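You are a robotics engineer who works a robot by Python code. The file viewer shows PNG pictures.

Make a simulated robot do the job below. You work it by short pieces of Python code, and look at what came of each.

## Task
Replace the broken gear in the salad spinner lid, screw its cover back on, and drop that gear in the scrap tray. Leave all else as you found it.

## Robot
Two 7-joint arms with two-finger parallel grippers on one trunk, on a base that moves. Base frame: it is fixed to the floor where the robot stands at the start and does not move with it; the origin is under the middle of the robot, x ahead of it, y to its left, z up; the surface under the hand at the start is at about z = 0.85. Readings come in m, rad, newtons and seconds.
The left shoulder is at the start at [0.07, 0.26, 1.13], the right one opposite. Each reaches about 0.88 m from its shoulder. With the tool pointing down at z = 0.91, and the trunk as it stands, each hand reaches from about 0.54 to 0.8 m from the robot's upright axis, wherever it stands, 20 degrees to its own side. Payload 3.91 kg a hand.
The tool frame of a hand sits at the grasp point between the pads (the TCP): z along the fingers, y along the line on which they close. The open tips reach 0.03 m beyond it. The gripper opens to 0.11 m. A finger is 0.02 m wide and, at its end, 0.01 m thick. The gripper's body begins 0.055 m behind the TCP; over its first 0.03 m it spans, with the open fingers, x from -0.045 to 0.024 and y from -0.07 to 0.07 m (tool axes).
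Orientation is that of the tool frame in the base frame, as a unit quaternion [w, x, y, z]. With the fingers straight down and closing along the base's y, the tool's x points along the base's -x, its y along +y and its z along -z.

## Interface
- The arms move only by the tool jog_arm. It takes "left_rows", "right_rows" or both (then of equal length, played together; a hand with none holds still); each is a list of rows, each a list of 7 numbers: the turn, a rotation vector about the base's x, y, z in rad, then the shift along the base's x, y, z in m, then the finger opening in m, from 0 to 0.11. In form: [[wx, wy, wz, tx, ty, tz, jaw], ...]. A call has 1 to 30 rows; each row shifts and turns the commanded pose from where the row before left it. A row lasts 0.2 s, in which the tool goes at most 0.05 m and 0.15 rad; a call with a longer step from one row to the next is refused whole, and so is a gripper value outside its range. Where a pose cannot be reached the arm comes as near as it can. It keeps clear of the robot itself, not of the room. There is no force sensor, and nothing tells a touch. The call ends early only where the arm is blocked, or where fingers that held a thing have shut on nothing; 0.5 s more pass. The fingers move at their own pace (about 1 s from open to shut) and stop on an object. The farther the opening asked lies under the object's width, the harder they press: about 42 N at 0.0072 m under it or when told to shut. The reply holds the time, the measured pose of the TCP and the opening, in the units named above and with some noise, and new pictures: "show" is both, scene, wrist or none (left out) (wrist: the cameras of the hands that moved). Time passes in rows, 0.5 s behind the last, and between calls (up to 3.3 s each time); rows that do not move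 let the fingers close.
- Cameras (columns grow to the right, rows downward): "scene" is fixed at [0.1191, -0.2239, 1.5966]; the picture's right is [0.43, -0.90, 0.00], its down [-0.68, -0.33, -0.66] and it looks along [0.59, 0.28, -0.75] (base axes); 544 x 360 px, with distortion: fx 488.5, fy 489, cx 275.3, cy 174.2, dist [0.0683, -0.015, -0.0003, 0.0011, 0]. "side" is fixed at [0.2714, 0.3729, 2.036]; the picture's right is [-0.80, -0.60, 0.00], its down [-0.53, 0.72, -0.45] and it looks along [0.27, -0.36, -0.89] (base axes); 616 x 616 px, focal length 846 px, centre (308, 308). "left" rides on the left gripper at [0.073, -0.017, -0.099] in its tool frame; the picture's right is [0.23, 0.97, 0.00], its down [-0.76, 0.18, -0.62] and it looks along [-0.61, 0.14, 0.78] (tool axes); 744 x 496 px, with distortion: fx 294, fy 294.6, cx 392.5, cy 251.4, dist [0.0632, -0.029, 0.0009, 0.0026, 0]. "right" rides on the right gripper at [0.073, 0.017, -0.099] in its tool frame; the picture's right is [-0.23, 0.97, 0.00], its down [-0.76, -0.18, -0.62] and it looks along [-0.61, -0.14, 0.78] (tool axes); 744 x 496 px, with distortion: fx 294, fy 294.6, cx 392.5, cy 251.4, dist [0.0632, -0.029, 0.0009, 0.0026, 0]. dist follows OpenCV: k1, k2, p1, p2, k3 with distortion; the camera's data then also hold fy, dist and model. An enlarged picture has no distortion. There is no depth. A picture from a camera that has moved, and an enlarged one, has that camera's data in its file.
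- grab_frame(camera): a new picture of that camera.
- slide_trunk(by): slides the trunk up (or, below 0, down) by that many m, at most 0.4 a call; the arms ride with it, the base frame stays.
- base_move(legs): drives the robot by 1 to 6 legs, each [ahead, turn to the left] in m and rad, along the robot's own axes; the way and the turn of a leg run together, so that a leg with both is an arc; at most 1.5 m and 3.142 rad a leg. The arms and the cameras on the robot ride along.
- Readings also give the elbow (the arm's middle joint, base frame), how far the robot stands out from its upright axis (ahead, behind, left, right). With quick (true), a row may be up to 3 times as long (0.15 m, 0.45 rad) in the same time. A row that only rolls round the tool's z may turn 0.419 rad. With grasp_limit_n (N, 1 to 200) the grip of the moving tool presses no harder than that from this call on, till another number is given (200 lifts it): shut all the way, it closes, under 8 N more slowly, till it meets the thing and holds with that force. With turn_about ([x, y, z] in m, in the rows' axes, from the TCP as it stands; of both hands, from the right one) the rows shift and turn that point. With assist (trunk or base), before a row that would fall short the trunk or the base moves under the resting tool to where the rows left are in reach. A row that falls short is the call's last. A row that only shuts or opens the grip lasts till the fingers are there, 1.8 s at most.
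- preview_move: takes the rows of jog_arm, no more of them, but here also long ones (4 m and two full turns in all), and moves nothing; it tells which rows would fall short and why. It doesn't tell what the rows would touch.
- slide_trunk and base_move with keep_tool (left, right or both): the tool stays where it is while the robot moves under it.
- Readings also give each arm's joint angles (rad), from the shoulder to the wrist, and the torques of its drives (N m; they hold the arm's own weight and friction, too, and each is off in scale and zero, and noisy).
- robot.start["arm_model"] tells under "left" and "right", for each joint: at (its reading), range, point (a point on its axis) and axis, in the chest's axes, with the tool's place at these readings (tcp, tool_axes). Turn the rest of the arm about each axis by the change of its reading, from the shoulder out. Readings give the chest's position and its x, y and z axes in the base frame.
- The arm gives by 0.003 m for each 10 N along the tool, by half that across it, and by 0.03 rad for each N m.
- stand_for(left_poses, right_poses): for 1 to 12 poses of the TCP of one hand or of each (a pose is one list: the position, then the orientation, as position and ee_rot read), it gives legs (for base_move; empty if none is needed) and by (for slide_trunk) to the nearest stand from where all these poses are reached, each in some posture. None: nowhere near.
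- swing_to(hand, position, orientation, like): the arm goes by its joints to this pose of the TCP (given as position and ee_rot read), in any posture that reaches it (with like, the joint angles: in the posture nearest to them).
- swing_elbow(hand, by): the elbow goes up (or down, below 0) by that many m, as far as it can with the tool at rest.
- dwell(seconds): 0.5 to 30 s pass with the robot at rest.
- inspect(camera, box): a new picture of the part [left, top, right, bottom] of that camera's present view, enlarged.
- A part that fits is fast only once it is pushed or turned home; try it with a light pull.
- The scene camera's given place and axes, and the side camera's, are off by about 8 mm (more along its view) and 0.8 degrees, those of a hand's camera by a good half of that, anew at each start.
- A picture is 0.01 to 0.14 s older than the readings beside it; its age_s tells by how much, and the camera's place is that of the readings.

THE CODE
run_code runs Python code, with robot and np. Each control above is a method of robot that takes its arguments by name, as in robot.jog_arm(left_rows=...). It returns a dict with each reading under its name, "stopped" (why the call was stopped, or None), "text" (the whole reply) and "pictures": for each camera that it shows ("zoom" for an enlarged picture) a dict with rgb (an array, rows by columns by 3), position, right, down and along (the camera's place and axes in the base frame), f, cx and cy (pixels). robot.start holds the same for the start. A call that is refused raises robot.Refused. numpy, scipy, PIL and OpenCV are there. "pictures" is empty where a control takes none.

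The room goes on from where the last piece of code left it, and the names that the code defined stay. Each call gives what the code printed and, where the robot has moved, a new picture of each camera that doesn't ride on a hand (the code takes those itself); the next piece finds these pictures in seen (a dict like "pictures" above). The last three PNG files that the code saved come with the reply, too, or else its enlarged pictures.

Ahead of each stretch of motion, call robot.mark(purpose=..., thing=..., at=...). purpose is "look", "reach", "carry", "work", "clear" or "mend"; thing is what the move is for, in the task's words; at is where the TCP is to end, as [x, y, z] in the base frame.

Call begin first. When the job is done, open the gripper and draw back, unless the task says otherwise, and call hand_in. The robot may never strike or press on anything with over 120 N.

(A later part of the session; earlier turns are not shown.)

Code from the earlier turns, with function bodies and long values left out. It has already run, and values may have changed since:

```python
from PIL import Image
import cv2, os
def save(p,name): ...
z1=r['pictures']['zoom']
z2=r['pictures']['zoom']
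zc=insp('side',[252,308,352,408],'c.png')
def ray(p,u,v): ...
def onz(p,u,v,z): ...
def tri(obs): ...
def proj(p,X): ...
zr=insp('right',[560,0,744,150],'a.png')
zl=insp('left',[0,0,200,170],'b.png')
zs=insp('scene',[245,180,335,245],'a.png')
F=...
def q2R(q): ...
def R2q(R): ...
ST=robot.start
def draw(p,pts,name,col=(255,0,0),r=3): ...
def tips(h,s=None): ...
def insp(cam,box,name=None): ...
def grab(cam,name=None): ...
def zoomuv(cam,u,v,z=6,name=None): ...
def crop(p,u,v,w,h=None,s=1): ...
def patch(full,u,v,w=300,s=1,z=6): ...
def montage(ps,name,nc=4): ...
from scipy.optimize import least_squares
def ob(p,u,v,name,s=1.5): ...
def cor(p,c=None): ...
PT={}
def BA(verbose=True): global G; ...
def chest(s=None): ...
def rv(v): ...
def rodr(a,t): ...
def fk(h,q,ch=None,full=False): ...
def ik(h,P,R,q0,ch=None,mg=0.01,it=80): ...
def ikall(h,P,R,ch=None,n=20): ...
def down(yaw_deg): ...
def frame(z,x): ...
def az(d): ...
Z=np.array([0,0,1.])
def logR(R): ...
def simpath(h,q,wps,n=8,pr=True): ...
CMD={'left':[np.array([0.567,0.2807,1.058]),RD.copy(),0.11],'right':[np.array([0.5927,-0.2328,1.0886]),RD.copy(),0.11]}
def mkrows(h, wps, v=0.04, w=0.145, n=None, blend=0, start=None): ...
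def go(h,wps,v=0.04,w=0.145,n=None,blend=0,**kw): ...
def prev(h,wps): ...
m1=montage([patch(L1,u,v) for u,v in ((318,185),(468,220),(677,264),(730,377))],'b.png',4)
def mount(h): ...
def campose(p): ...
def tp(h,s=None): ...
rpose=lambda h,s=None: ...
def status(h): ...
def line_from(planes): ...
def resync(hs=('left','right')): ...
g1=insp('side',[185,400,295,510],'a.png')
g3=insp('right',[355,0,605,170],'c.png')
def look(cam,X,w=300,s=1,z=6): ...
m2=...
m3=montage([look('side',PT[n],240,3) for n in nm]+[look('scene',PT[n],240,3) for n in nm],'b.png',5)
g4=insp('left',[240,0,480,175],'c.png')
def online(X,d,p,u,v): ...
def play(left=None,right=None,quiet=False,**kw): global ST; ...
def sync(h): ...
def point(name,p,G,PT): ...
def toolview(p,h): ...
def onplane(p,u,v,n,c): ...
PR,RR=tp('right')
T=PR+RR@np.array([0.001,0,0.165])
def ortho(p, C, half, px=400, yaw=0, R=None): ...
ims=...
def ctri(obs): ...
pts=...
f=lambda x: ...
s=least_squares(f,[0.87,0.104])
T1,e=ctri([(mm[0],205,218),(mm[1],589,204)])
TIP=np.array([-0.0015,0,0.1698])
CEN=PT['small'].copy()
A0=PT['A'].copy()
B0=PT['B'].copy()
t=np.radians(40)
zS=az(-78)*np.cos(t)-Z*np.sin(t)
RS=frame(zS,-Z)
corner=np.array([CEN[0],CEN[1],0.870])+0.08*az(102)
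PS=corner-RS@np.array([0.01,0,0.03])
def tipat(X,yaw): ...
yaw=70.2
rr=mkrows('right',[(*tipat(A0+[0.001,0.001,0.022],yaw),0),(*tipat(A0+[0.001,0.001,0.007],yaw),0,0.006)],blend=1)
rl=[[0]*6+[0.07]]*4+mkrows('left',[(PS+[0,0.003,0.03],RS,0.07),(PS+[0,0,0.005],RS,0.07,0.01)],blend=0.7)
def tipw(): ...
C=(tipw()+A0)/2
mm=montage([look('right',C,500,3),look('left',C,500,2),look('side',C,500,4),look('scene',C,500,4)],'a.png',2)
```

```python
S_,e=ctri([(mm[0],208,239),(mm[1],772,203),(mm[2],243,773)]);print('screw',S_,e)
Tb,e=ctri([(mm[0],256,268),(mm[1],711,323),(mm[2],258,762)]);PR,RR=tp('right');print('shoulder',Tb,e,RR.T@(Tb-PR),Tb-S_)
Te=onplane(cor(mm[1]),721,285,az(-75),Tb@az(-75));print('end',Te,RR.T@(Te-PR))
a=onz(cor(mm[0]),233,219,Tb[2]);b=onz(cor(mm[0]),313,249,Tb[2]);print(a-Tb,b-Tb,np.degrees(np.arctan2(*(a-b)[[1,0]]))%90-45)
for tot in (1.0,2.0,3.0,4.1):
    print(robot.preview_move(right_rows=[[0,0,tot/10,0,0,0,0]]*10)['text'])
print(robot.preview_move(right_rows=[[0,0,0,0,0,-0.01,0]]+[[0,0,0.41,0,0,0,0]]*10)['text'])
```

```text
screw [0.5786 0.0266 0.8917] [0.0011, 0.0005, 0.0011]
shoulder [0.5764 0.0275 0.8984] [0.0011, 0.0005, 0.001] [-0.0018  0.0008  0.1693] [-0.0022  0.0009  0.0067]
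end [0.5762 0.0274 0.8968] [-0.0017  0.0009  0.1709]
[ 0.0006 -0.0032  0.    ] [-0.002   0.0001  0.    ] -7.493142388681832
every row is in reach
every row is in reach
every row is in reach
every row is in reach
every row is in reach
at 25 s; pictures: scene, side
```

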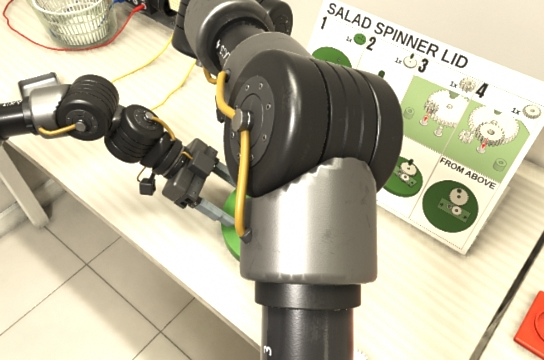

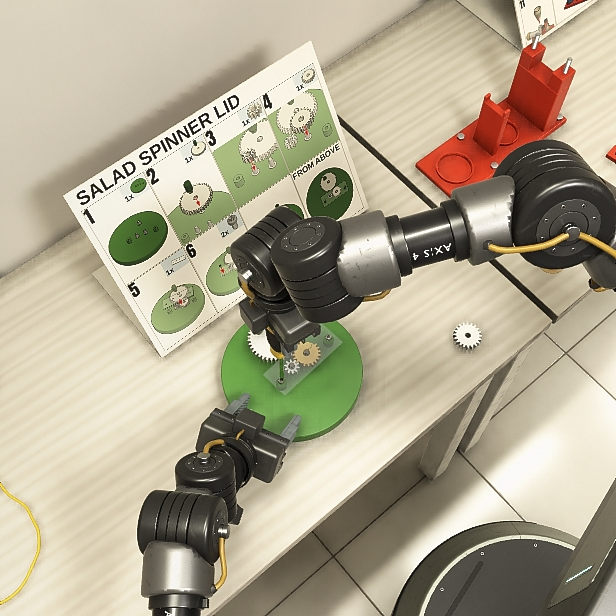

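```python
TC=onz(toolview(mm[0],'right'),257,266,0.1693);print(TC)   # bit axis as the right camera sees it
TIP=np.array([-0.0016,0.0004,0.171]);TC[2]=0.171
def foot(zs):
    P,R=tp('right');X=P+R@TC;return np.array([X[0],X[1],zs])
def topview(zs,half=0.008,px=400):
    C=foot(zs);p=look('right',C,400,1);im=ortho(p,C,half,px);s=px/2/half
    g=cv2.GaussianBlur(im.astype(np.float32),(0,0),1.5);gx=cv2.Sobel(g,cv2.CV_32F,1,0)[...,0];gy=cv2.Sobel(g,cv2.CV_32F,0,1)[...,0]
    mag=np.hypot(gx,gy)+1e-6;k=np.minimum(mag,60)/mag;gx*=k;gy*=k
    dv=(C-cor(p)['position'])[:2];dv/=np.linalg.norm(dv);mask=np.ones((px,px),np.uint8)
    cv2.line(mask,(px//2,px//2),(int(px/2-dv[1]*px),int(px/2-dv[0]*px)),0,int(0.0062*s));gx*=mask;gy*=mask
    th=np.linspace(0,2*np.pi,90,endpoint=False);o=np.arange(-80,81,2);OU,OV=np.meshgrid(o,o);sc=np.zeros(OU.shape)
    for r_,sg,w_ in ((0.00278,1,1),(0.00345,-1,1),(0.00425,-1,0.4)):
        for t in th:
            u=np.clip(np.round(px/2+OU+r_*s*np.cos(t)).astype(int),0,px-1);v=np.clip(np.round(px/2+OV+r_*s*np.sin(t)).astype(int),0,px-1)
            sc+=w_*np.maximum(sg*(gx[v,u]*np.cos(t)+gy[v,u]*np.sin(t)),0)
    i=np.unravel_index(sc.argmax(),sc.shape);du,dvv=OU[i],OV[i]
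    for t in th[::3]:
        cv2.circle(im,(int(px/2+0.00345*s*np.cos(t)),int(px/2+0.00345*s*np.sin(t))),1,(255,0,0),-1)
        cv2.circle(im,(int(px/2+du+0.00345*s*np.cos(t+.1)),int(px/2+dvv+0.00345*s*np.sin(t+.1))),1,(0,60,255),-1)
    cv2.drawMarker(im,(px//2,px//2),(255,0,0),cv2.MARKER_CROSS,10,1)
    return im,np.array([-dvv/s,-du/s,0])
def elev(C,cam='left',half=0.01,px=400,ticks=True):
    p=look(cam,C,480,1);d=np.array(C)-cor(p)['position'];d[2]=0;d/=np.linalg.norm(d);l=np.cross(Z,d)
    im=ortho(p,C,half,px,R=np.array([Z,l,d]).T)
    if ticks:
        for k in range(0,px,20):
            cv2.circle(im,(px//2,k),1,(255,0,0),-1)
        cv2.line(im,(0,px//2),(20,px//2),(255,0,0),1)
    return im
def views(S,name='a.png',zs=None,side=True):
    zs=S[2] if zs is None else zs
    im,e=topview(zs);ims=[im,elev(S)]
    if side:ims.append(look('side',S,400,4)['rgb'])
    Image.fromarray(np.hstack(ims)).save(name);print('screw - bit (mm)',e*1e3,'tip z above S',round((tipw()[2]-S[2])*1e3,1));return e
def sh(d,n=1,j=0.0,r=(0,0,0)): return [[*map(float,np.array(r)/n),*map(float,np.array(d)/n),j]]*n
robot.mark(purpose='reach',thing='left cover screw, steadying the lid',at=tipat(A0-[0,0,0.003],yaw)[0].tolist())
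play(right=sh([0.0022,-0.0009,-0.0015])+sh([0,0,-0.0015]),left=sh([0,0,-0.007],3,0.07))
views(A0);insp('left',[270,140,520,280],'b.png');
```

```text
[-0.0014 -0.0002  0.1693]
left cam [0.5599 0.089  0.8991] read-cmd [ 1.3 -0.6  4.5] [-4. -2. -1.] cam-cmd [-1.7 -2.6  4.2] [-7.6 -2.1 -2.4] gap 0.0694 
   q [1.33, 0.688, -1.381, 1.778, -0.806, 0.101, 1.253] tau [23.7, 1.66, 7.06, 2.96, 0.6, -0.29, -0.18] chest z 1.1295
right cam [0.5782 0.0237 1.0647] read-cmd [-1.1 -0.5 -0.6] [-0. -0.  0.] cam-cmd [-2.7 -1.9 -0.7] [ 0.6 -3.3 -0.6] gap 0.0287 
   q [2.253, -0.271, -2.313, 1.091, -0.997, 0.993, 1.752] tau [14.89, 8.39, 3.34, -8.33, 0.05, 0.0, -0.01] chest z 1.1295
screw - bit (mm) [ 0.   -1.44  0.  ] tip z above S 2.1
at 27 s; pictures: scene, side, a.png, b.png
```

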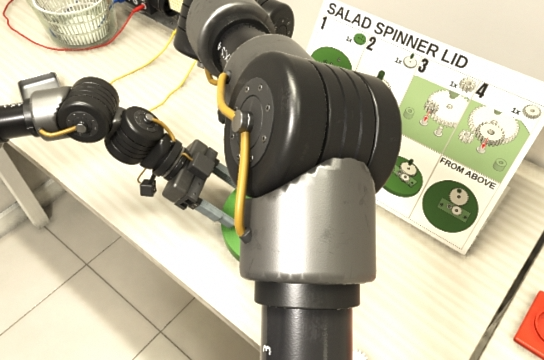

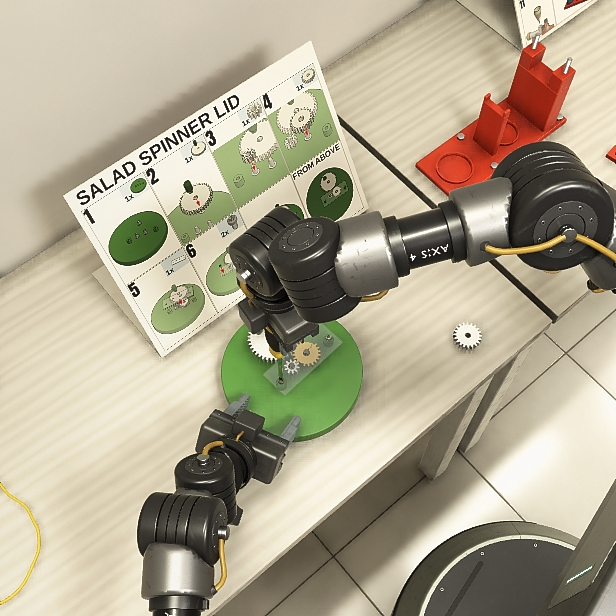

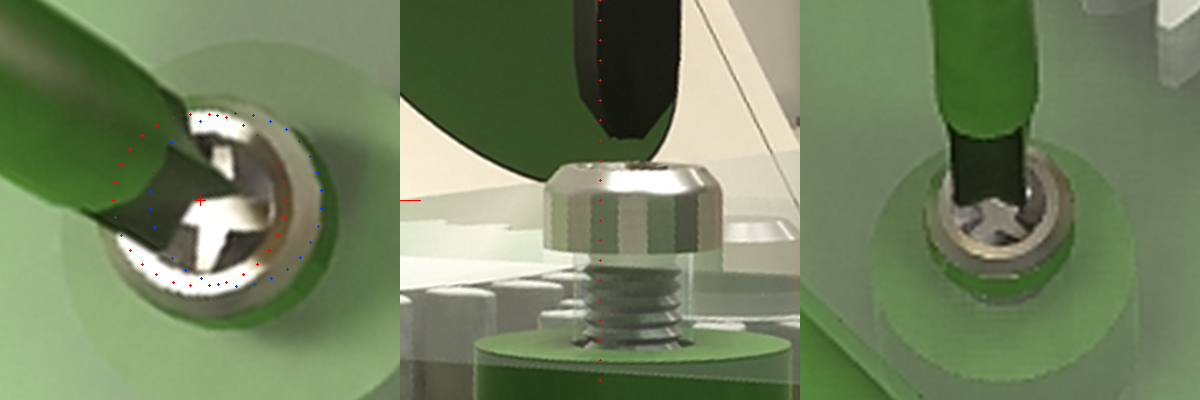

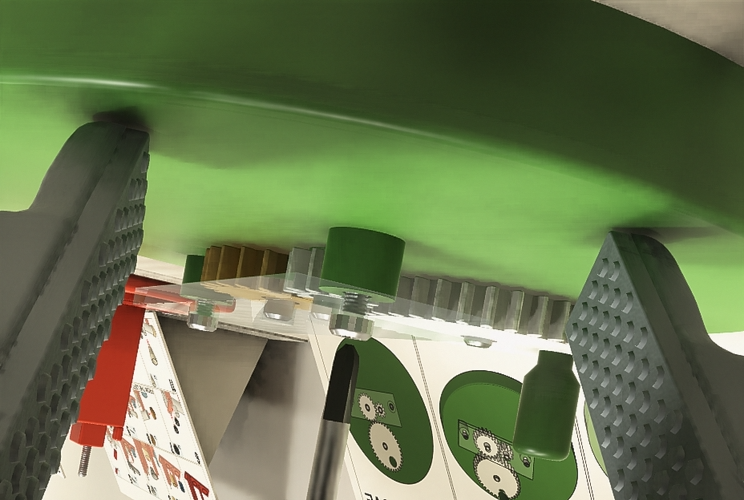

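```python
play(right=sh([-0.0001,0,-0.0062],3))
def topview(zs,half=0.008,px=400):
    C=foot(zs);p=look('right',C,400,1);im=ortho(p,C,half,px);s=px/2/half
    for t in np.linspace(0,2*np.pi,30,endpoint=False):
        cv2.circle(im,(int(px/2+0.00345*s*np.cos(t)),int(px/2+0.00345*s*np.sin(t))),1,(255,0,0),-1)
    cv2.drawMarker(im,(px//2,px//2),(255,0,0),cv2.MARKER_CROSS,10,1)
    return im
def views(S,name='a.png',zs=None,side=True):
    zs=S[2] if zs is None else zs
    ims=[topview(zs),elev(S)]
    if side:ims.append(look('side',S,400,4)['rgb'])
    Image.fromarray(np.hstack(ims)).save(name);print('tip - S',np.round((tipw()-S)*1e3,1))
views(A0)
```

```text
right cam [0.5799 0.0252 1.0583] read-cmd [-1.9 -1.9 -0.1] [-1.  2.  0.] cam-cmd [-0.9 -0.4 -0.9] [-1.1 -1.1  1.1] gap 0.0287 
   q [2.244, -0.272, -2.314, 1.089, -0.997, 0.988, 1.752] tau [13.39, 6.73, 2.6, -7.12, 0.22, -0.18, -0.02] chest z 1.1289
tip - S [ 2.  -0.3 -4.3]
at 27 s; pictures: scene, side, a.png
```

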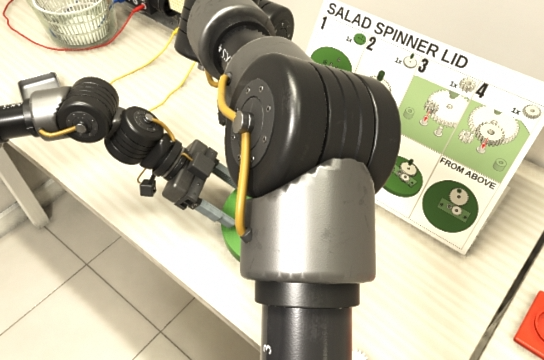

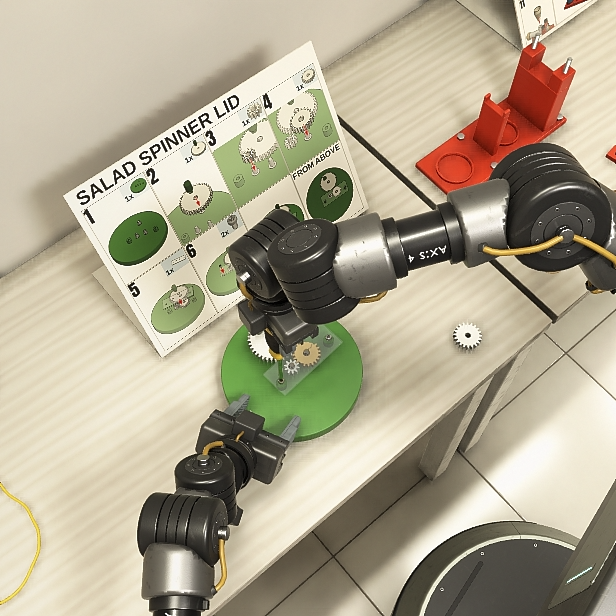

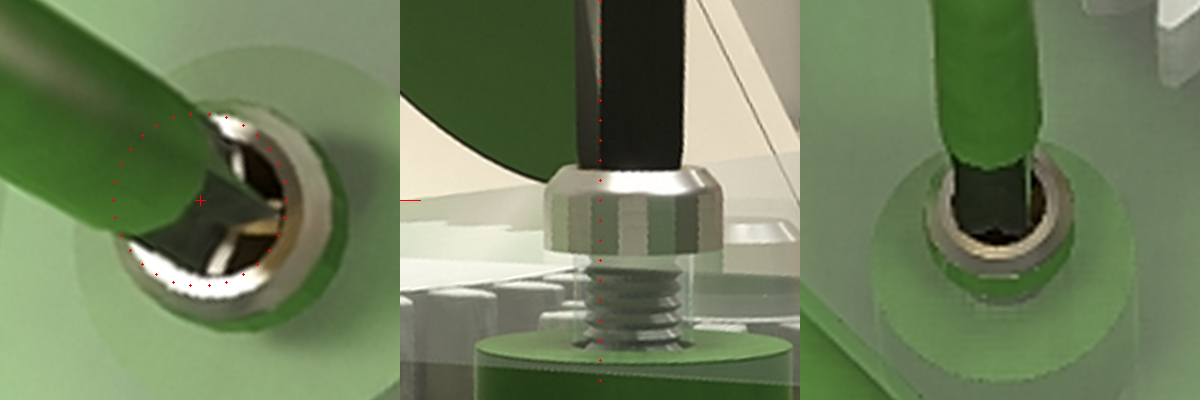

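```python
def turnrows(ang,dz=0,step=0.41,R0=None,ecc=True):
    n=int(np.ceil(abs(ang)/step-1e-9));R=CMD['right'][1] if R0 is None else R0;rows=[]
    for i in range(n):
        R1=rv([0,0,ang/n])@R;d=(R-R1)@TIP if ecc else np.zeros(3)
        rows.append([0,0,float(ang/n),float(d[0]),float(d[1]),float(dz/n),0.0]);R=R1
    return rows
def elev2(S,half=0.0125,px=400):
    return elev(np.array(S)+[0,0,0.003],half=half,px=px,ticks=False)
E0=elev2(A0)
robot.mark(purpose='work',thing='left cover screw',at=CMD['right'][0].tolist())
rows=sh([0,0,-0.002])+turnrows(0.35,0,0.18)+turnrows(np.pi/2-0.35,0.0002,R0=rv([0,0,0.35])@CMD['right'][1])
try:
    play(right=rows)
except robot.Refused as e: print('refused',e)
print(ST['text'].split('right_elbow')[1][:200])
Image.fromarray(np.hstack([E0,elev2(A0),topview(A0[2])])).save('a.png')
```

```text
right cam [0.5815 0.0244 1.0596] read-cmd [-1.3 -2.1  3.5] [ 4. -3. -4.] cam-cmd [-1.1 -2.7  2.2] [ 4.2 -3.  -4.4] gap 0.0287 
   q [2.278, -0.279, -2.396, 1.129, -0.827, 1.023, 0.3] tau [12.55, 8.12, 2.54, -5.9, 0.13, -0.13, -0.06] chest z 1.1296
: [0.3581, -0.1346, 1.3451]
right joints allow a turn about the tool's z of: [3.142, -0.873]
trunk travel left (down, up): [-0.639, 0.301]
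robot x, y, heading: [0.0, 0.0, 0.004]
stands out: [0.67, 0.2
at 29 s; pictures: scene, side, a.png
```

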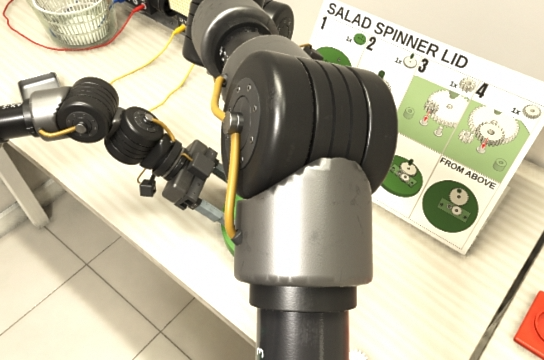

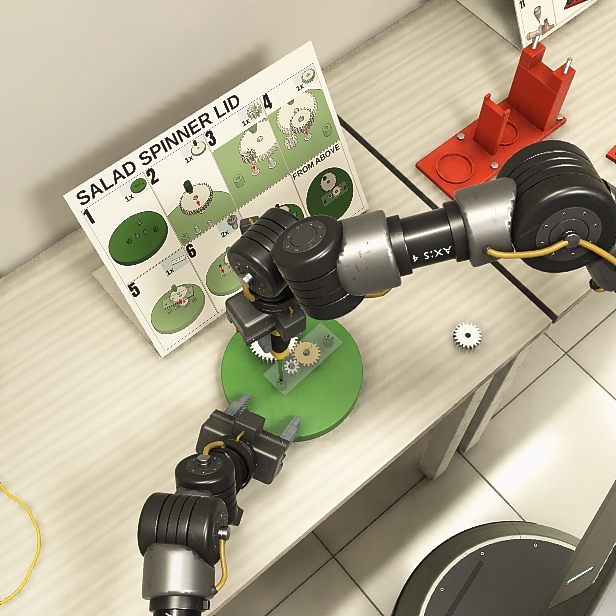

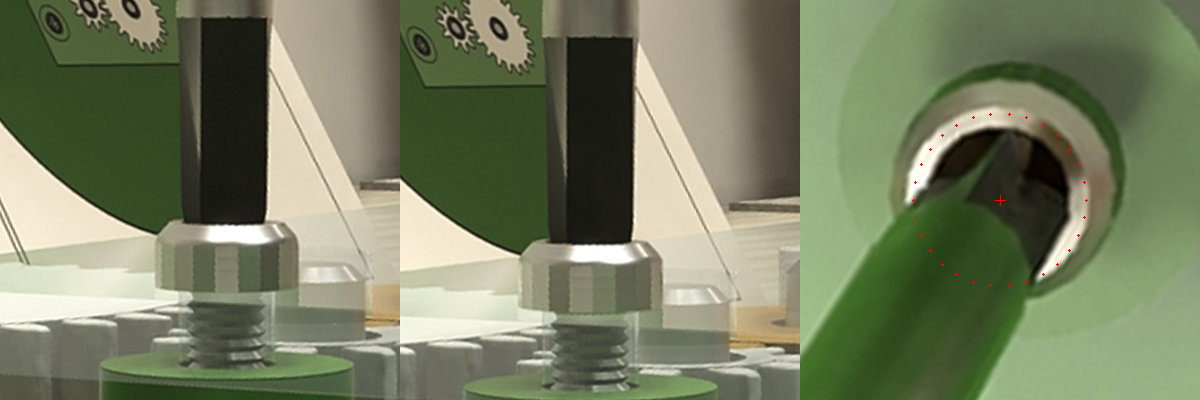

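```python
LREF={}
def setref(key,S,du=0,dv=0,ppm=16):
    # freeze the left camera's (noisy) pose; du,dv: where the point shows in an elevation, px from where it should
    p=grab('left');d=np.array(S)-cor(p)['position'];d[2]=0;d/=np.linalg.norm(d);l=np.cross(Z,d)
    LREF[key]=dict(full=p,S=np.array(S)-l*du/ppm*1e-3-Z*dv/ppm*1e-3,R=np.array([Z,l,d]).T)
def el(key,mark=True):
    # 16 px/mm, 480 x 280; column 140 = screw axis, row 320 = top of the tight screw
    r=LREF[key];C=r['S']+[0,0,0.005];u=proj(cor(r['full']),C);p=zoomuv('left',u[0],u[1])
    for k in('position','right','down','along'):p[k]=r['full'][k]
    im=np.ascontiguousarray(ortho(p,C,0.015,480,R=r['R'])[:,100:380])
    if mark:
        for k in range(-4,9):cv2.line(im,(0,320-16*k),(22 if k%4==0 else 10,320-16*k),(255,0,0),1)
        for k in range(0,480,16):cv2.circle(im,(140,k),1,(255,0,0),-1)
    return im
setref('A',A0,du=592-600,dv=243-248)
E1=el('A')
print(robot.preview_move(right_rows=turnrows(np.radians(155)))['text'])
play(right=turnrows(np.radians(155),0.00035));YAW=70.2+90+155
print(ST['text'].split('right_elbow')[1][:100])
def strip(ims,name='a.png'):
    h=max(i.shape[0] for i in ims);Image.fromarray(np.hstack([np.pad(i,((0,h-i.shape[0]),(0,2),(0,0))) for i in ims])).save(name)
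strip([E1,el('A'),topview(A0[2]+0.0005)])
```

```text
every row is in reach
right cam [0.5772 0.027  1.0599] read-cmd [-1.9 -1.8  3.2] [ 6. -0. -4.] cam-cmd [-2.3 -1.   2.2] [ 5.8 -1.  -3.2] gap 0.0287 
   q [2.29, -0.278, -2.4, 1.155, -0.789, 1.021, -2.368] tau [12.66, 8.06, 2.21, -5.51, -0.22, 0.2, -0.04] chest z 1.1301
: [0.354, -0.1361, 1.3478]
right joints allow a turn about the tool's z of: [5.76, -0.698]
trunk tra
at 31 s; pictures: scene, side, a.png
```

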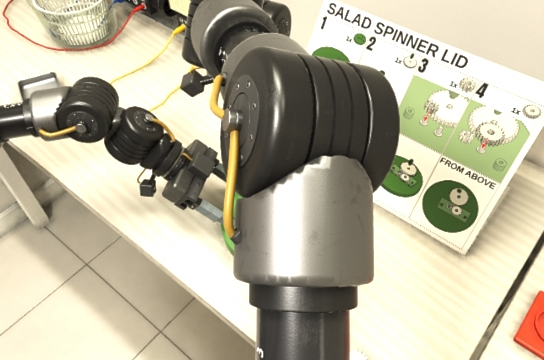

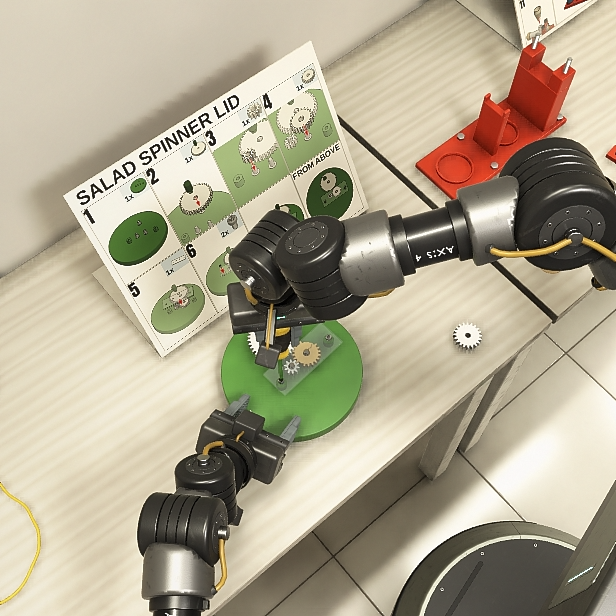

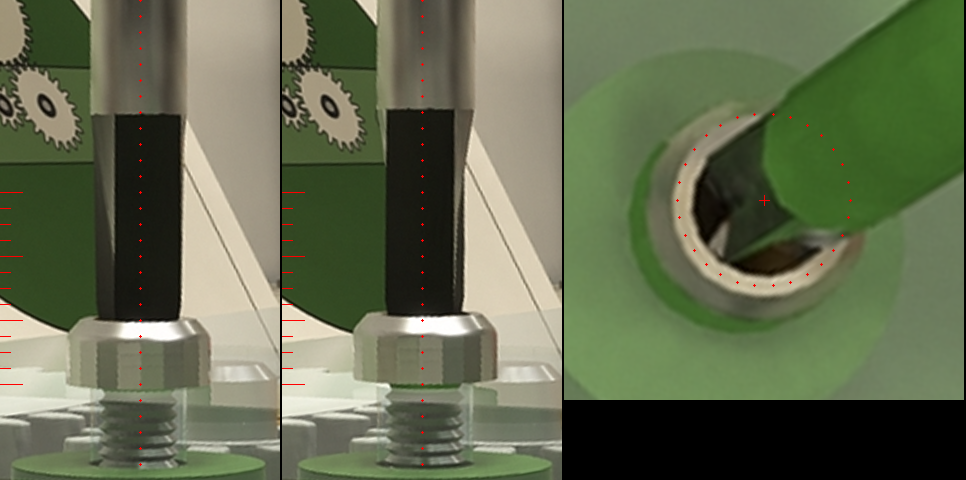

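```python
def rewind(ang,lift=0.008):
    return sh([0,0,lift],2)+turnrows(ang)
play(right=rewind(np.radians(-274)));YAW-=274
strip([el('A'),topview(A0[2]+0.0005),look('side',A0,400,4)['rgb']])
```

```text
right cam [0.5774 0.0235 1.0648] read-cmd [-1.4 -1.1  0.1] [ 3. -1.  5.] cam-cmd [-2.6 -2.4 -0.9] [ 2.3 -2.3  3.7] gap 0.0287 
   q [2.182, -0.271, -2.171, 0.977, -1.269, 0.906, 2.053] tau [14.49, 9.22, 4.37, -6.61, -0.14, -0.01, 0.08] chest z 1.1303
at 34 s; pictures: scene, side, a.png
```

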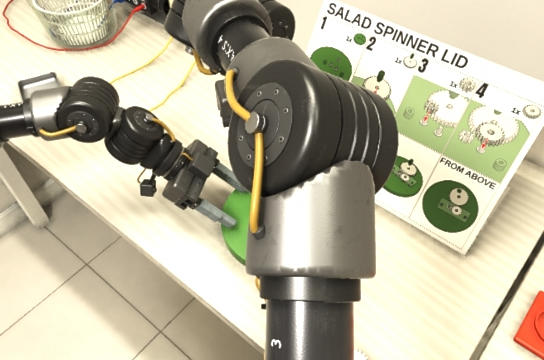

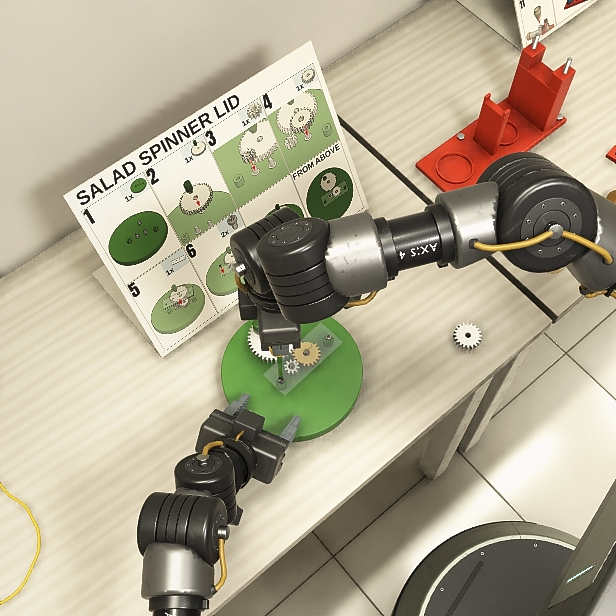

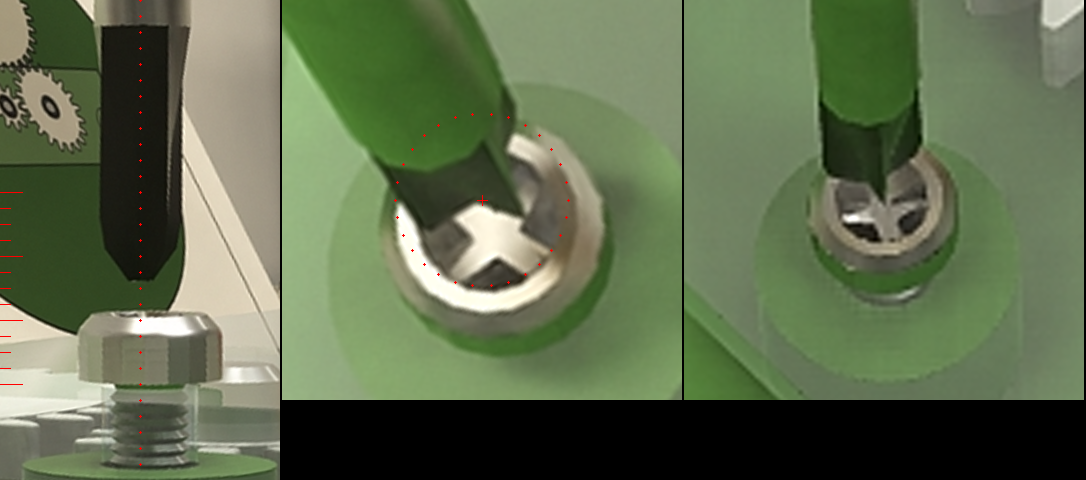

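```python
def bitrow(im):
    g=im.astype(float).mean(2)[:,120:160].mean(1);d=g[:-6]-g[6:];return int(np.argmax(d[:200]))+3
SW=277;ZS=A0[2]+0.0005;TURN={'A':245}
def stroke_out(key,dxy=(0,0),ang=SW,drop=0.008):
    global YAW,ZS
    play(right=sh([dxy[0],dxy[1],-0.0015])+sh([0,0,-(drop-0.0015)],2)+turnrows(np.radians(ang),0.0008*(ang-7)/360),quiet=True);YAW+=ang;ZS+=0.0008*(ang-7)/360;TURN[key]+=ang-7
    im=el(key);print(key,'turned',TURN[key],'bit row',bitrow(el(key,False)),'tau',ST['right_joint torques'],'gap',ST['right_finger_gap']);return im
def back(key,ang=-SW,lift=0.008):
    global YAW
    play(right=rewind(np.radians(ang),lift),quiet=True);YAW+=ang
    print('   back: q',ST['right_joint angles'],'tau',ST['right_joint torques'][:4]);return [el(key),topview(ZS,0.006,300)]
ims=[stroke_out('A',(-0.0005,-0.0003))]
if bitrow(el('A',False))>90:
    ims+=back('A');ims+=[stroke_out('A')]
strip(ims)
```

```text
A turned 515 bit row 98 tau [11.27, 6.25, 1.13, -4.72, -0.41, 0.21, -0.09] gap 0.0287
   back: q [2.187, -0.274, -2.185, 0.977, -1.26, 0.92, 2.059] tau [15.01, 8.79, 4.88, -6.09]
A turned 785 bit row 89 tau [11.32, 6.03, 1.09, -4.28, -0.31, 0.26, -0.04] gap 0.0287
at 44 s; pictures: scene, side, a.png
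```

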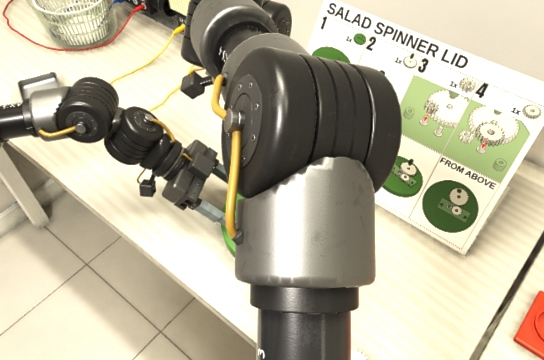

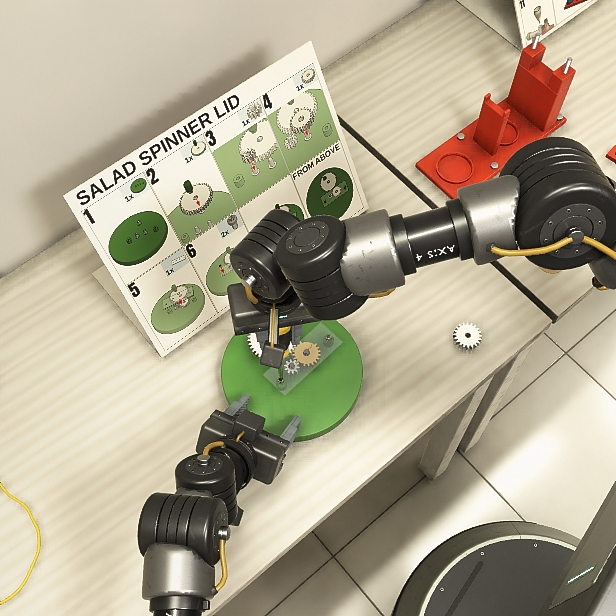

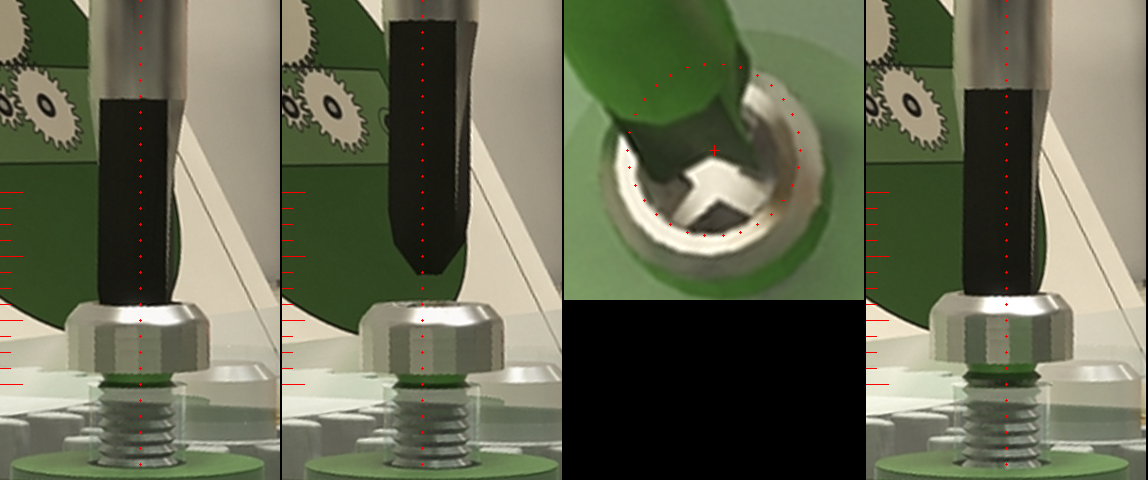

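```python
ims=[];last=89
for k in range(2):
    b=back('A');ims+=[b[0],stroke_out('A',(-0.0002*(k==0),0))]
    r_=bitrow(el('A',False))
    if not 6<=last-r_<=13:break
    last=r_
strip(ims)
```

```text
back: q [2.19, -0.274, -2.192, 0.983, -1.248, 0.927, 2.068] tau [14.69, 9.29, 4.34, -6.29]
A turned 1055 bit row 78 tau [11.81, 6.79, 1.71, -4.25, -0.2, 0.2, -0.03] gap 0.0287
   back: q [2.185, -0.271, -2.18, 0.981, -1.262, 0.915, 2.056] tau [15.06, 8.56, 4.34, -6.66]
A turned 1325 bit row 70 tau [11.07, 5.7, 1.74, -4.35, -0.05, 0.33, 0.03] gap 0.0287
at 58 s; pictures: scene, side, a.png
```

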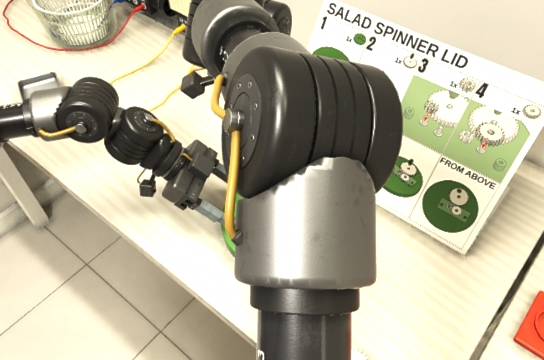

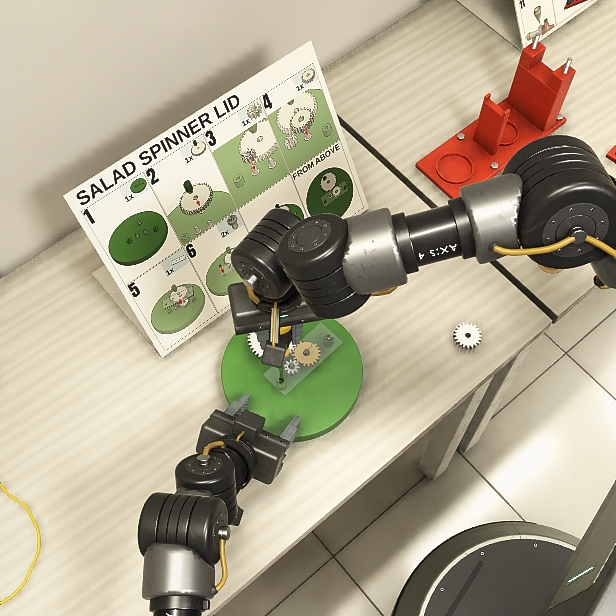

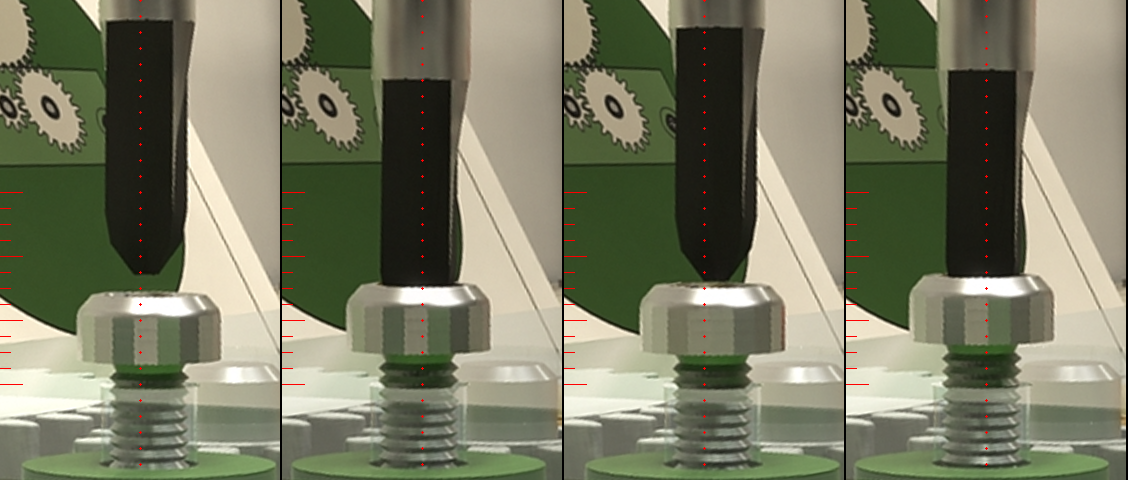

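```python
def elc(key,dz):
    r=LREF[key];C=r['S']+[0,0,dz];u=proj(cor(r['full']),C);p=zoomuv('left',u[0],u[1])
    for k in('position','right','down','along'):p[k]=r['full'][k]
    return np.ascontiguousarray(ortho(p,C,0.015,480,R=r['R'])[:,100:380])
def bitz(key):
    # mm by which the bit stands above its seat in the tight screw
    im=elc(key,0.018);g=np.log(im.astype(float).mean(2)[:,120:160].mean(1)+10);d=g[:-6]-g[6:];i=int(np.argmax(d[100:350]))+103
    return 18+(240-i)/16-12.75
def cycle_out(key,dxy=(0,0),pre=2.5,ang=SW):
    z0=bitz(key);b=back(key,lift=0.0095);z1=bitz(key)
    assert 1.5<z1-z0<9,(z0,z1)
    im=stroke_out(key,dxy,ang=ang,drop=(z1-z0+pre)*1e-3);z2=bitz(key);print('   seat %.2f hover %.2f now %.2f'%(z0,z1,z2));return b+[im],z2-z0
print(bitz('A'))
ims,dz=cycle_out('A');strip(ims)
```

```text
2.9375
   back: q [2.19, -0.274, -2.183, 0.977, -1.265, 0.92, 2.053] tau [14.93, 8.79, 3.86, -6.71]
A turned 1595 bit row 65 tau [12.13, 7.83, 2.11, -5.47, -0.02, 0.16, 0.0] gap 0.0287
   seat 2.94 hover 8.00 now 3.19
at 65 s; pictures: scene, side, a.png
```

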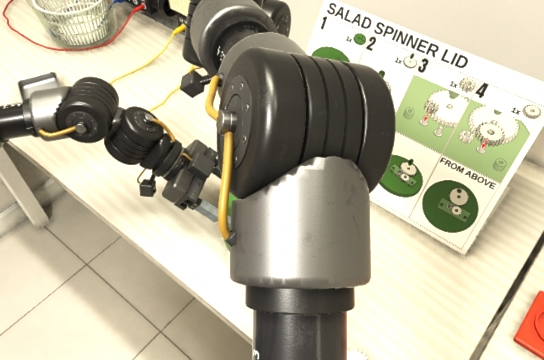

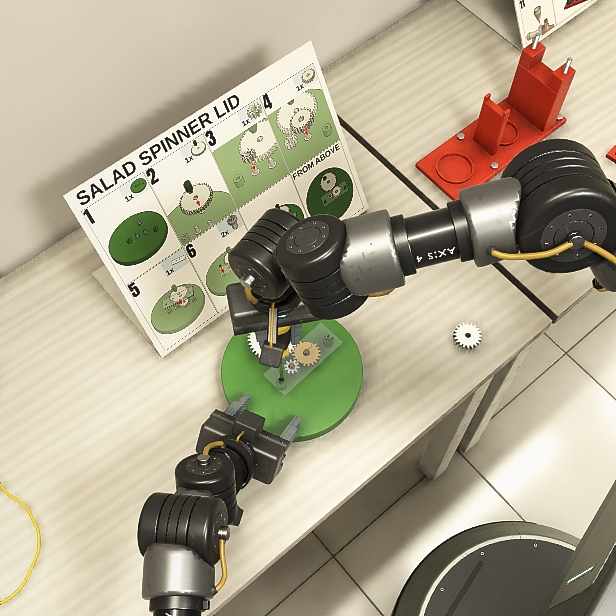

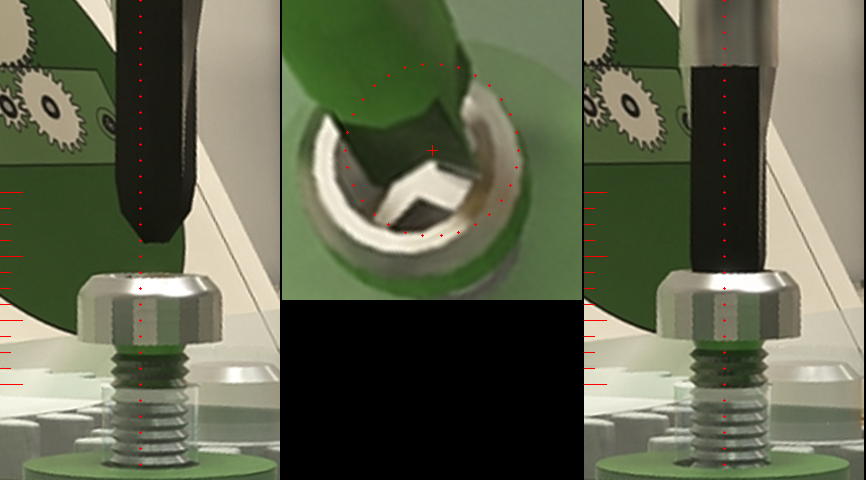

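```python
robot.mark(purpose='clear',thing='left cover screw',at=(CMD['right'][0]+[0,0,0.007]).tolist())
A_CMD=CMD['right'][0]+CMD['right'][1]@TIP;print(A_CMD-A0,YAW)
play(right=sh([0,0,0.0065],3));print(bitz('A'))
strip([el('A'),topview(ZS),look('side',A0,400,4)['rgb']])
```

```text
[0.0021 0.     0.0001] 318.2
right cam [0.5773 0.0266 1.0658] read-cmd [-1.8 -0.4 -3.7] [ 4.  0. -7.] cam-cmd [-1.6 -1.1 -3.3] [ 3.3 -2.8 -6.5] gap 0.0287 
   q [2.309, -0.281, -2.417, 1.159, -0.761, 1.04, -2.4] tau [14.51, 10.8, 2.45, -7.32, -0.14, 0.32, 0.05] chest z 1.128
5.9375
at 66 s; pictures: scene, side, a.png
```

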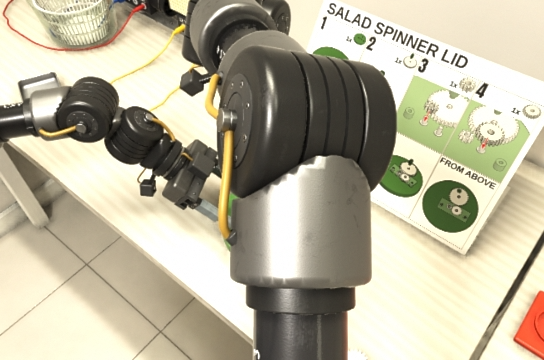

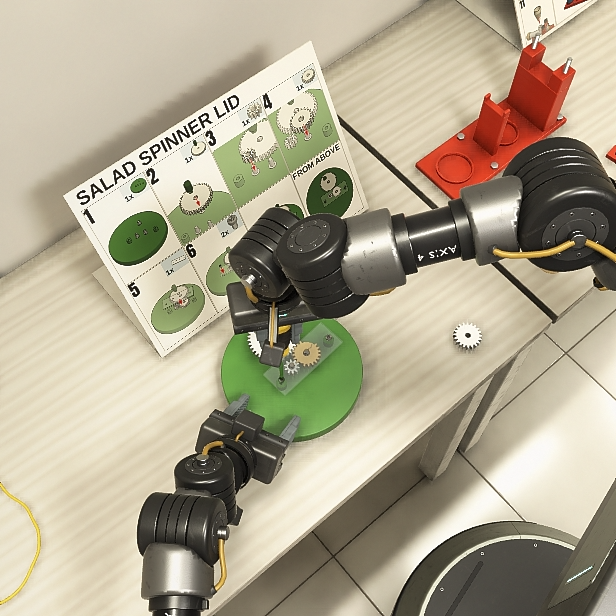

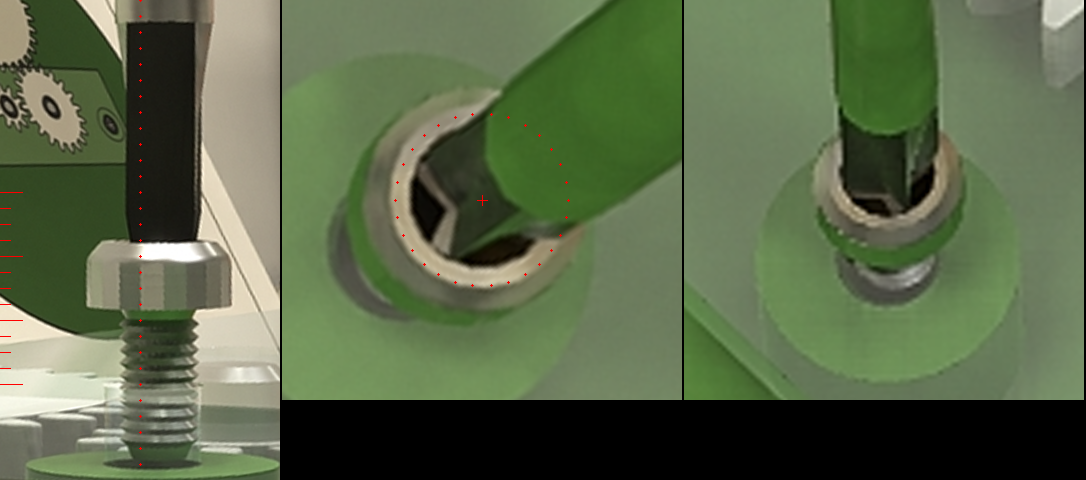

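```python
ty=CMD['right'][1][:,1].copy();ty*=-np.sign(ty[1]);print(ty)
play(right=sh([0,0,-0.003],2)+sh(ty*0.0022,2));print(bitz('A'))
i1=el('A')
play(right=sh(ty*0.0015+[0,0,0.004],3));print(bitz('A'))
strip([i1,el('A'),topview(ZS),look('side',A0,300,3)['rgb']])
```

```text
[-0.6665 -0.7455 -0.    ]
right cam [0.5779 0.0273 1.0642] read-cmd [-1.5 -0.1 -1.7] [ 4. -6. -7.] cam-cmd [ 0.5  1.2 -2. ] [ 2.8 -5.2 -4.1] gap 0.0287 
   q [2.309, -0.276, -2.41, 1.173, -0.759, 1.025, -2.395] tau [14.62, 9.99, 3.03, -7.05, -0.31, 0.47, 0.04] chest z 1.128
3.75
right cam [0.5754 0.0236 1.066 ] read-cmd [-1.  -1.7 -3.4] [ 1.  8. -5.] cam-cmd [-0.9 -1.4 -4.1] [ 0.5  6.7 -5.2] gap 0.0287 
   q [2.313, -0.276, -2.421, 1.168, -0.761, 1.049, -2.402] tau [14.96, 9.03, 2.34, -8.41, -0.11, 0.01, -0.04] chest z 1.128
-0.5625
at 68 s; pictures: scene, side, a.png
```

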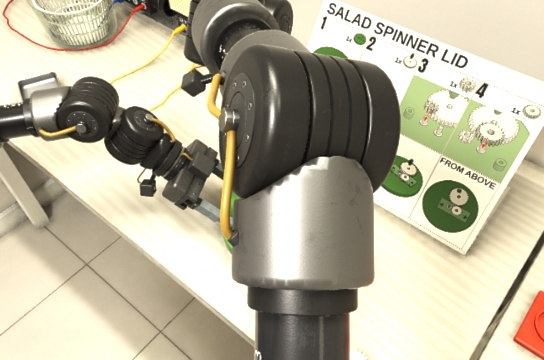

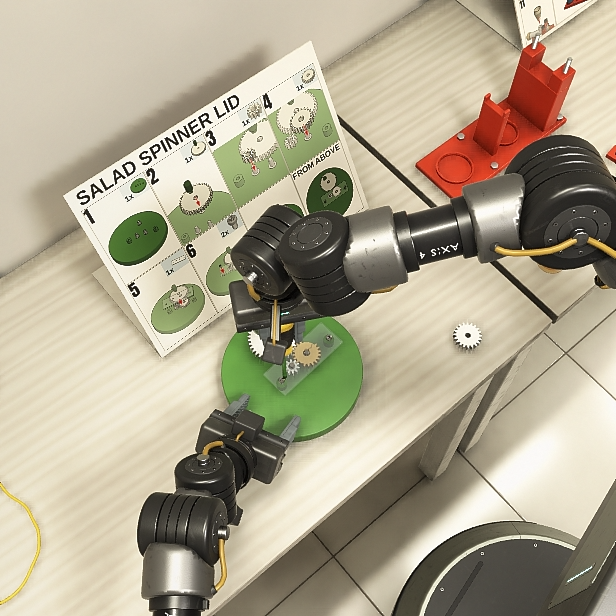

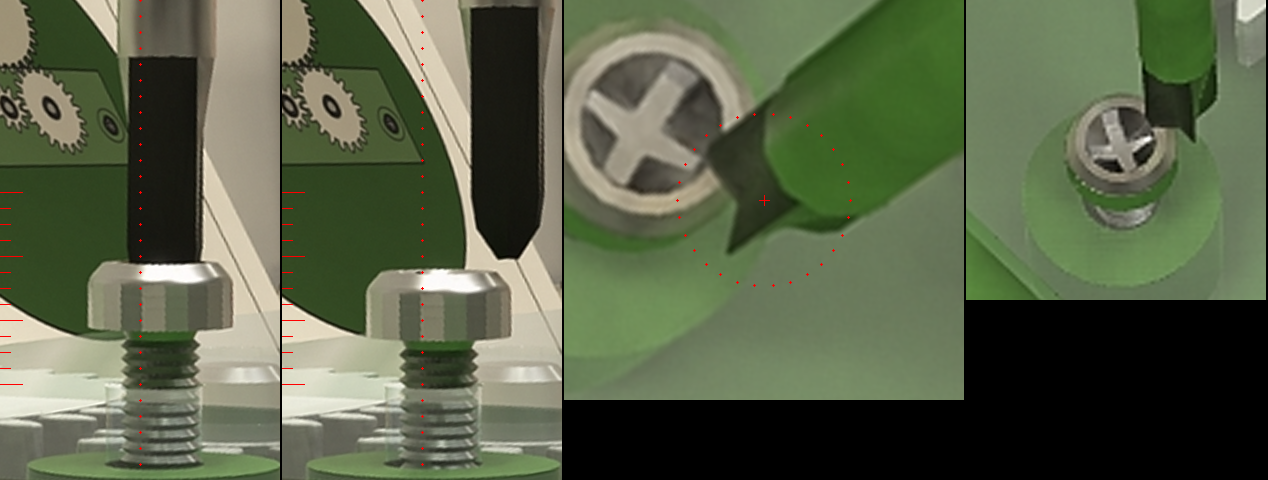

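```python
def tipcmd(): return CMD['right'][0]+CMD['right'][1]@TIP
def travel(X,yaw1,arc=0.008,first=None):
    # roll the wrist to yaw1 while the bit goes to X over a low arc
    rows=[];X0=tipcmd()
    if first is not None: rows=sh(first);X0=X0+first
    rr=turnrows(np.radians(yaw1-YAW));n=len(rr);s=np.linspace(0,1,n+1);e=3*s**2-2*s**3
    Pth=X0+(np.array(X)-X0)*e[:,None]+np.outer(np.sin(np.pi*s),Z)*arc
    for r,d in zip(rr,np.diff(Pth,axis=0)):rows.append(r[:3]+[float(r[3+i]+d[i]) for i in range(3)]+[0.0])
    return rows
robot.mark(purpose='reach',thing='right cover screw',at=tipat(B0-[0,0,0.003],70.2)[0].tolist())
try:
    play(right=travel(B0+[0.002,0.0005,0.0065],70.2,first=ty*0.006+[0,0,0.003]));YAW=70.2
except robot.Refused as e: print(e)
setref('B',B0);ZS=B0[2]
strip([el('B'),topview(ZS),look('side',B0,300,3)['rgb'],look('scene',B0,300,3)['rgb']])
```

```text
row 2 steps farther than a row can; nothing moved
at 68 s; pictures: scene, side, a.png
```

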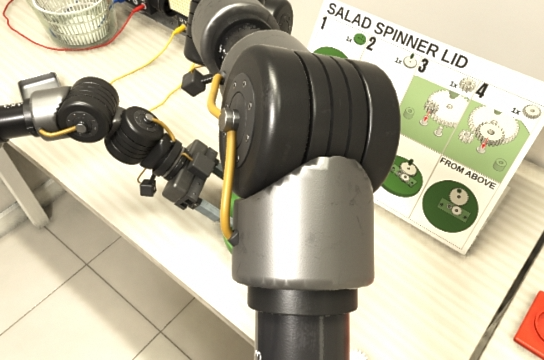

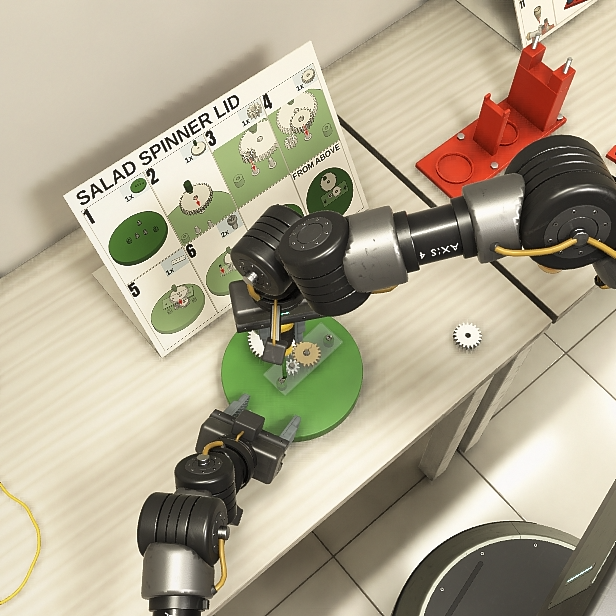

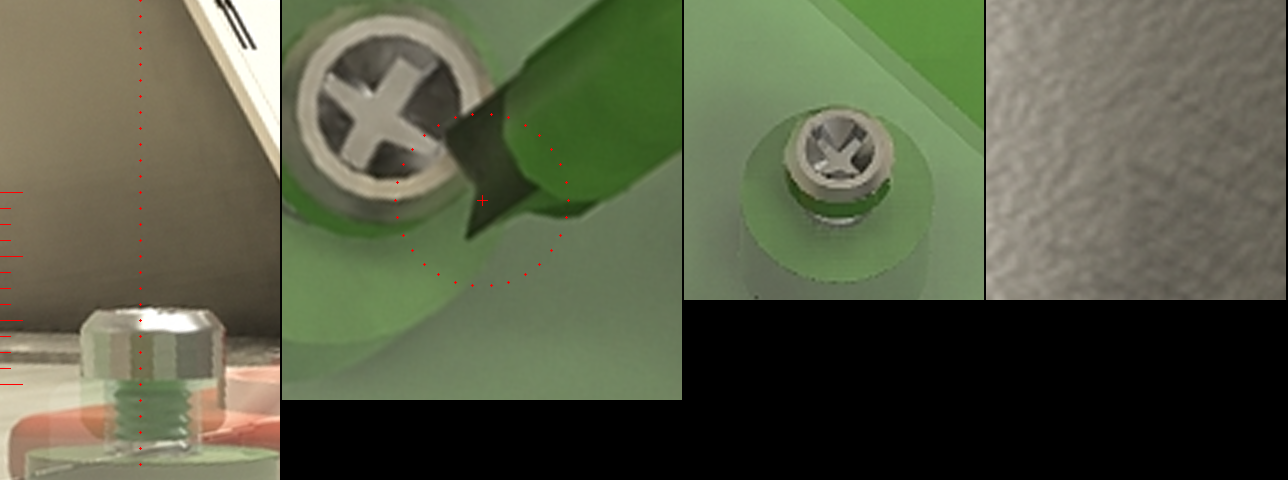

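```python
setref('B',B0,du=153-140,dv=311-320)
def travel(X,yaw1,arc=0.006,first=None,n=6):
    rows=[];X0=tipcmd();tot=np.radians(yaw1-YAW)
    if first is not None: rows=sh(first);X0=X0+first
    a1=np.clip(tot,-0.148*n,0.148*n);rr=turnrows(a1,step=abs(a1)/n+1e-9);s=np.linspace(0,1,n+1);e=3*s**2-2*s**3
    Pth=X0+(np.array(X)-X0)*e[:,None]+np.outer(np.sin(np.pi*s),Z)*arc
    for r,d in zip(rr,np.diff(Pth,axis=0)):rows.append(r[:3]+[float(r[3+i]+d[i]) for i in range(3)]+[0.0])
    if abs(tot-a1)>1e-6:rows+=turnrows(tot-a1,R0=rv([0,0,a1])@CMD['right'][1])
    return rows
play(right=travel(B0+[0.002,0.0005,0.0065],70.2,first=ty*0.006+[0,0,0.003]));YAW=70.2
strip([el('B'),topview(ZS),look('side',B0,300,3)['rgb'],look('scene',B0,300,3)['rgb']]);print(bitz('B'))
```

```text
right cam [ 0.565  -0.073   1.0643] read-cmd [-0.9 -0.8 -3.6] [-2. -4.  0.] cam-cmd [-0.  -2.2 -4.5] [-2.2 -3.1  0.4] gap 0.0287 
   q [2.222, 0.033, -2.086, 1.361, -1.244, 0.73, 1.623] tau [15.58, 3.88, 6.86, -6.08, -0.09, 0.0, -0.04] chest z 1.1309
5.125
at 71 s; pictures: scene, side, a.png
```

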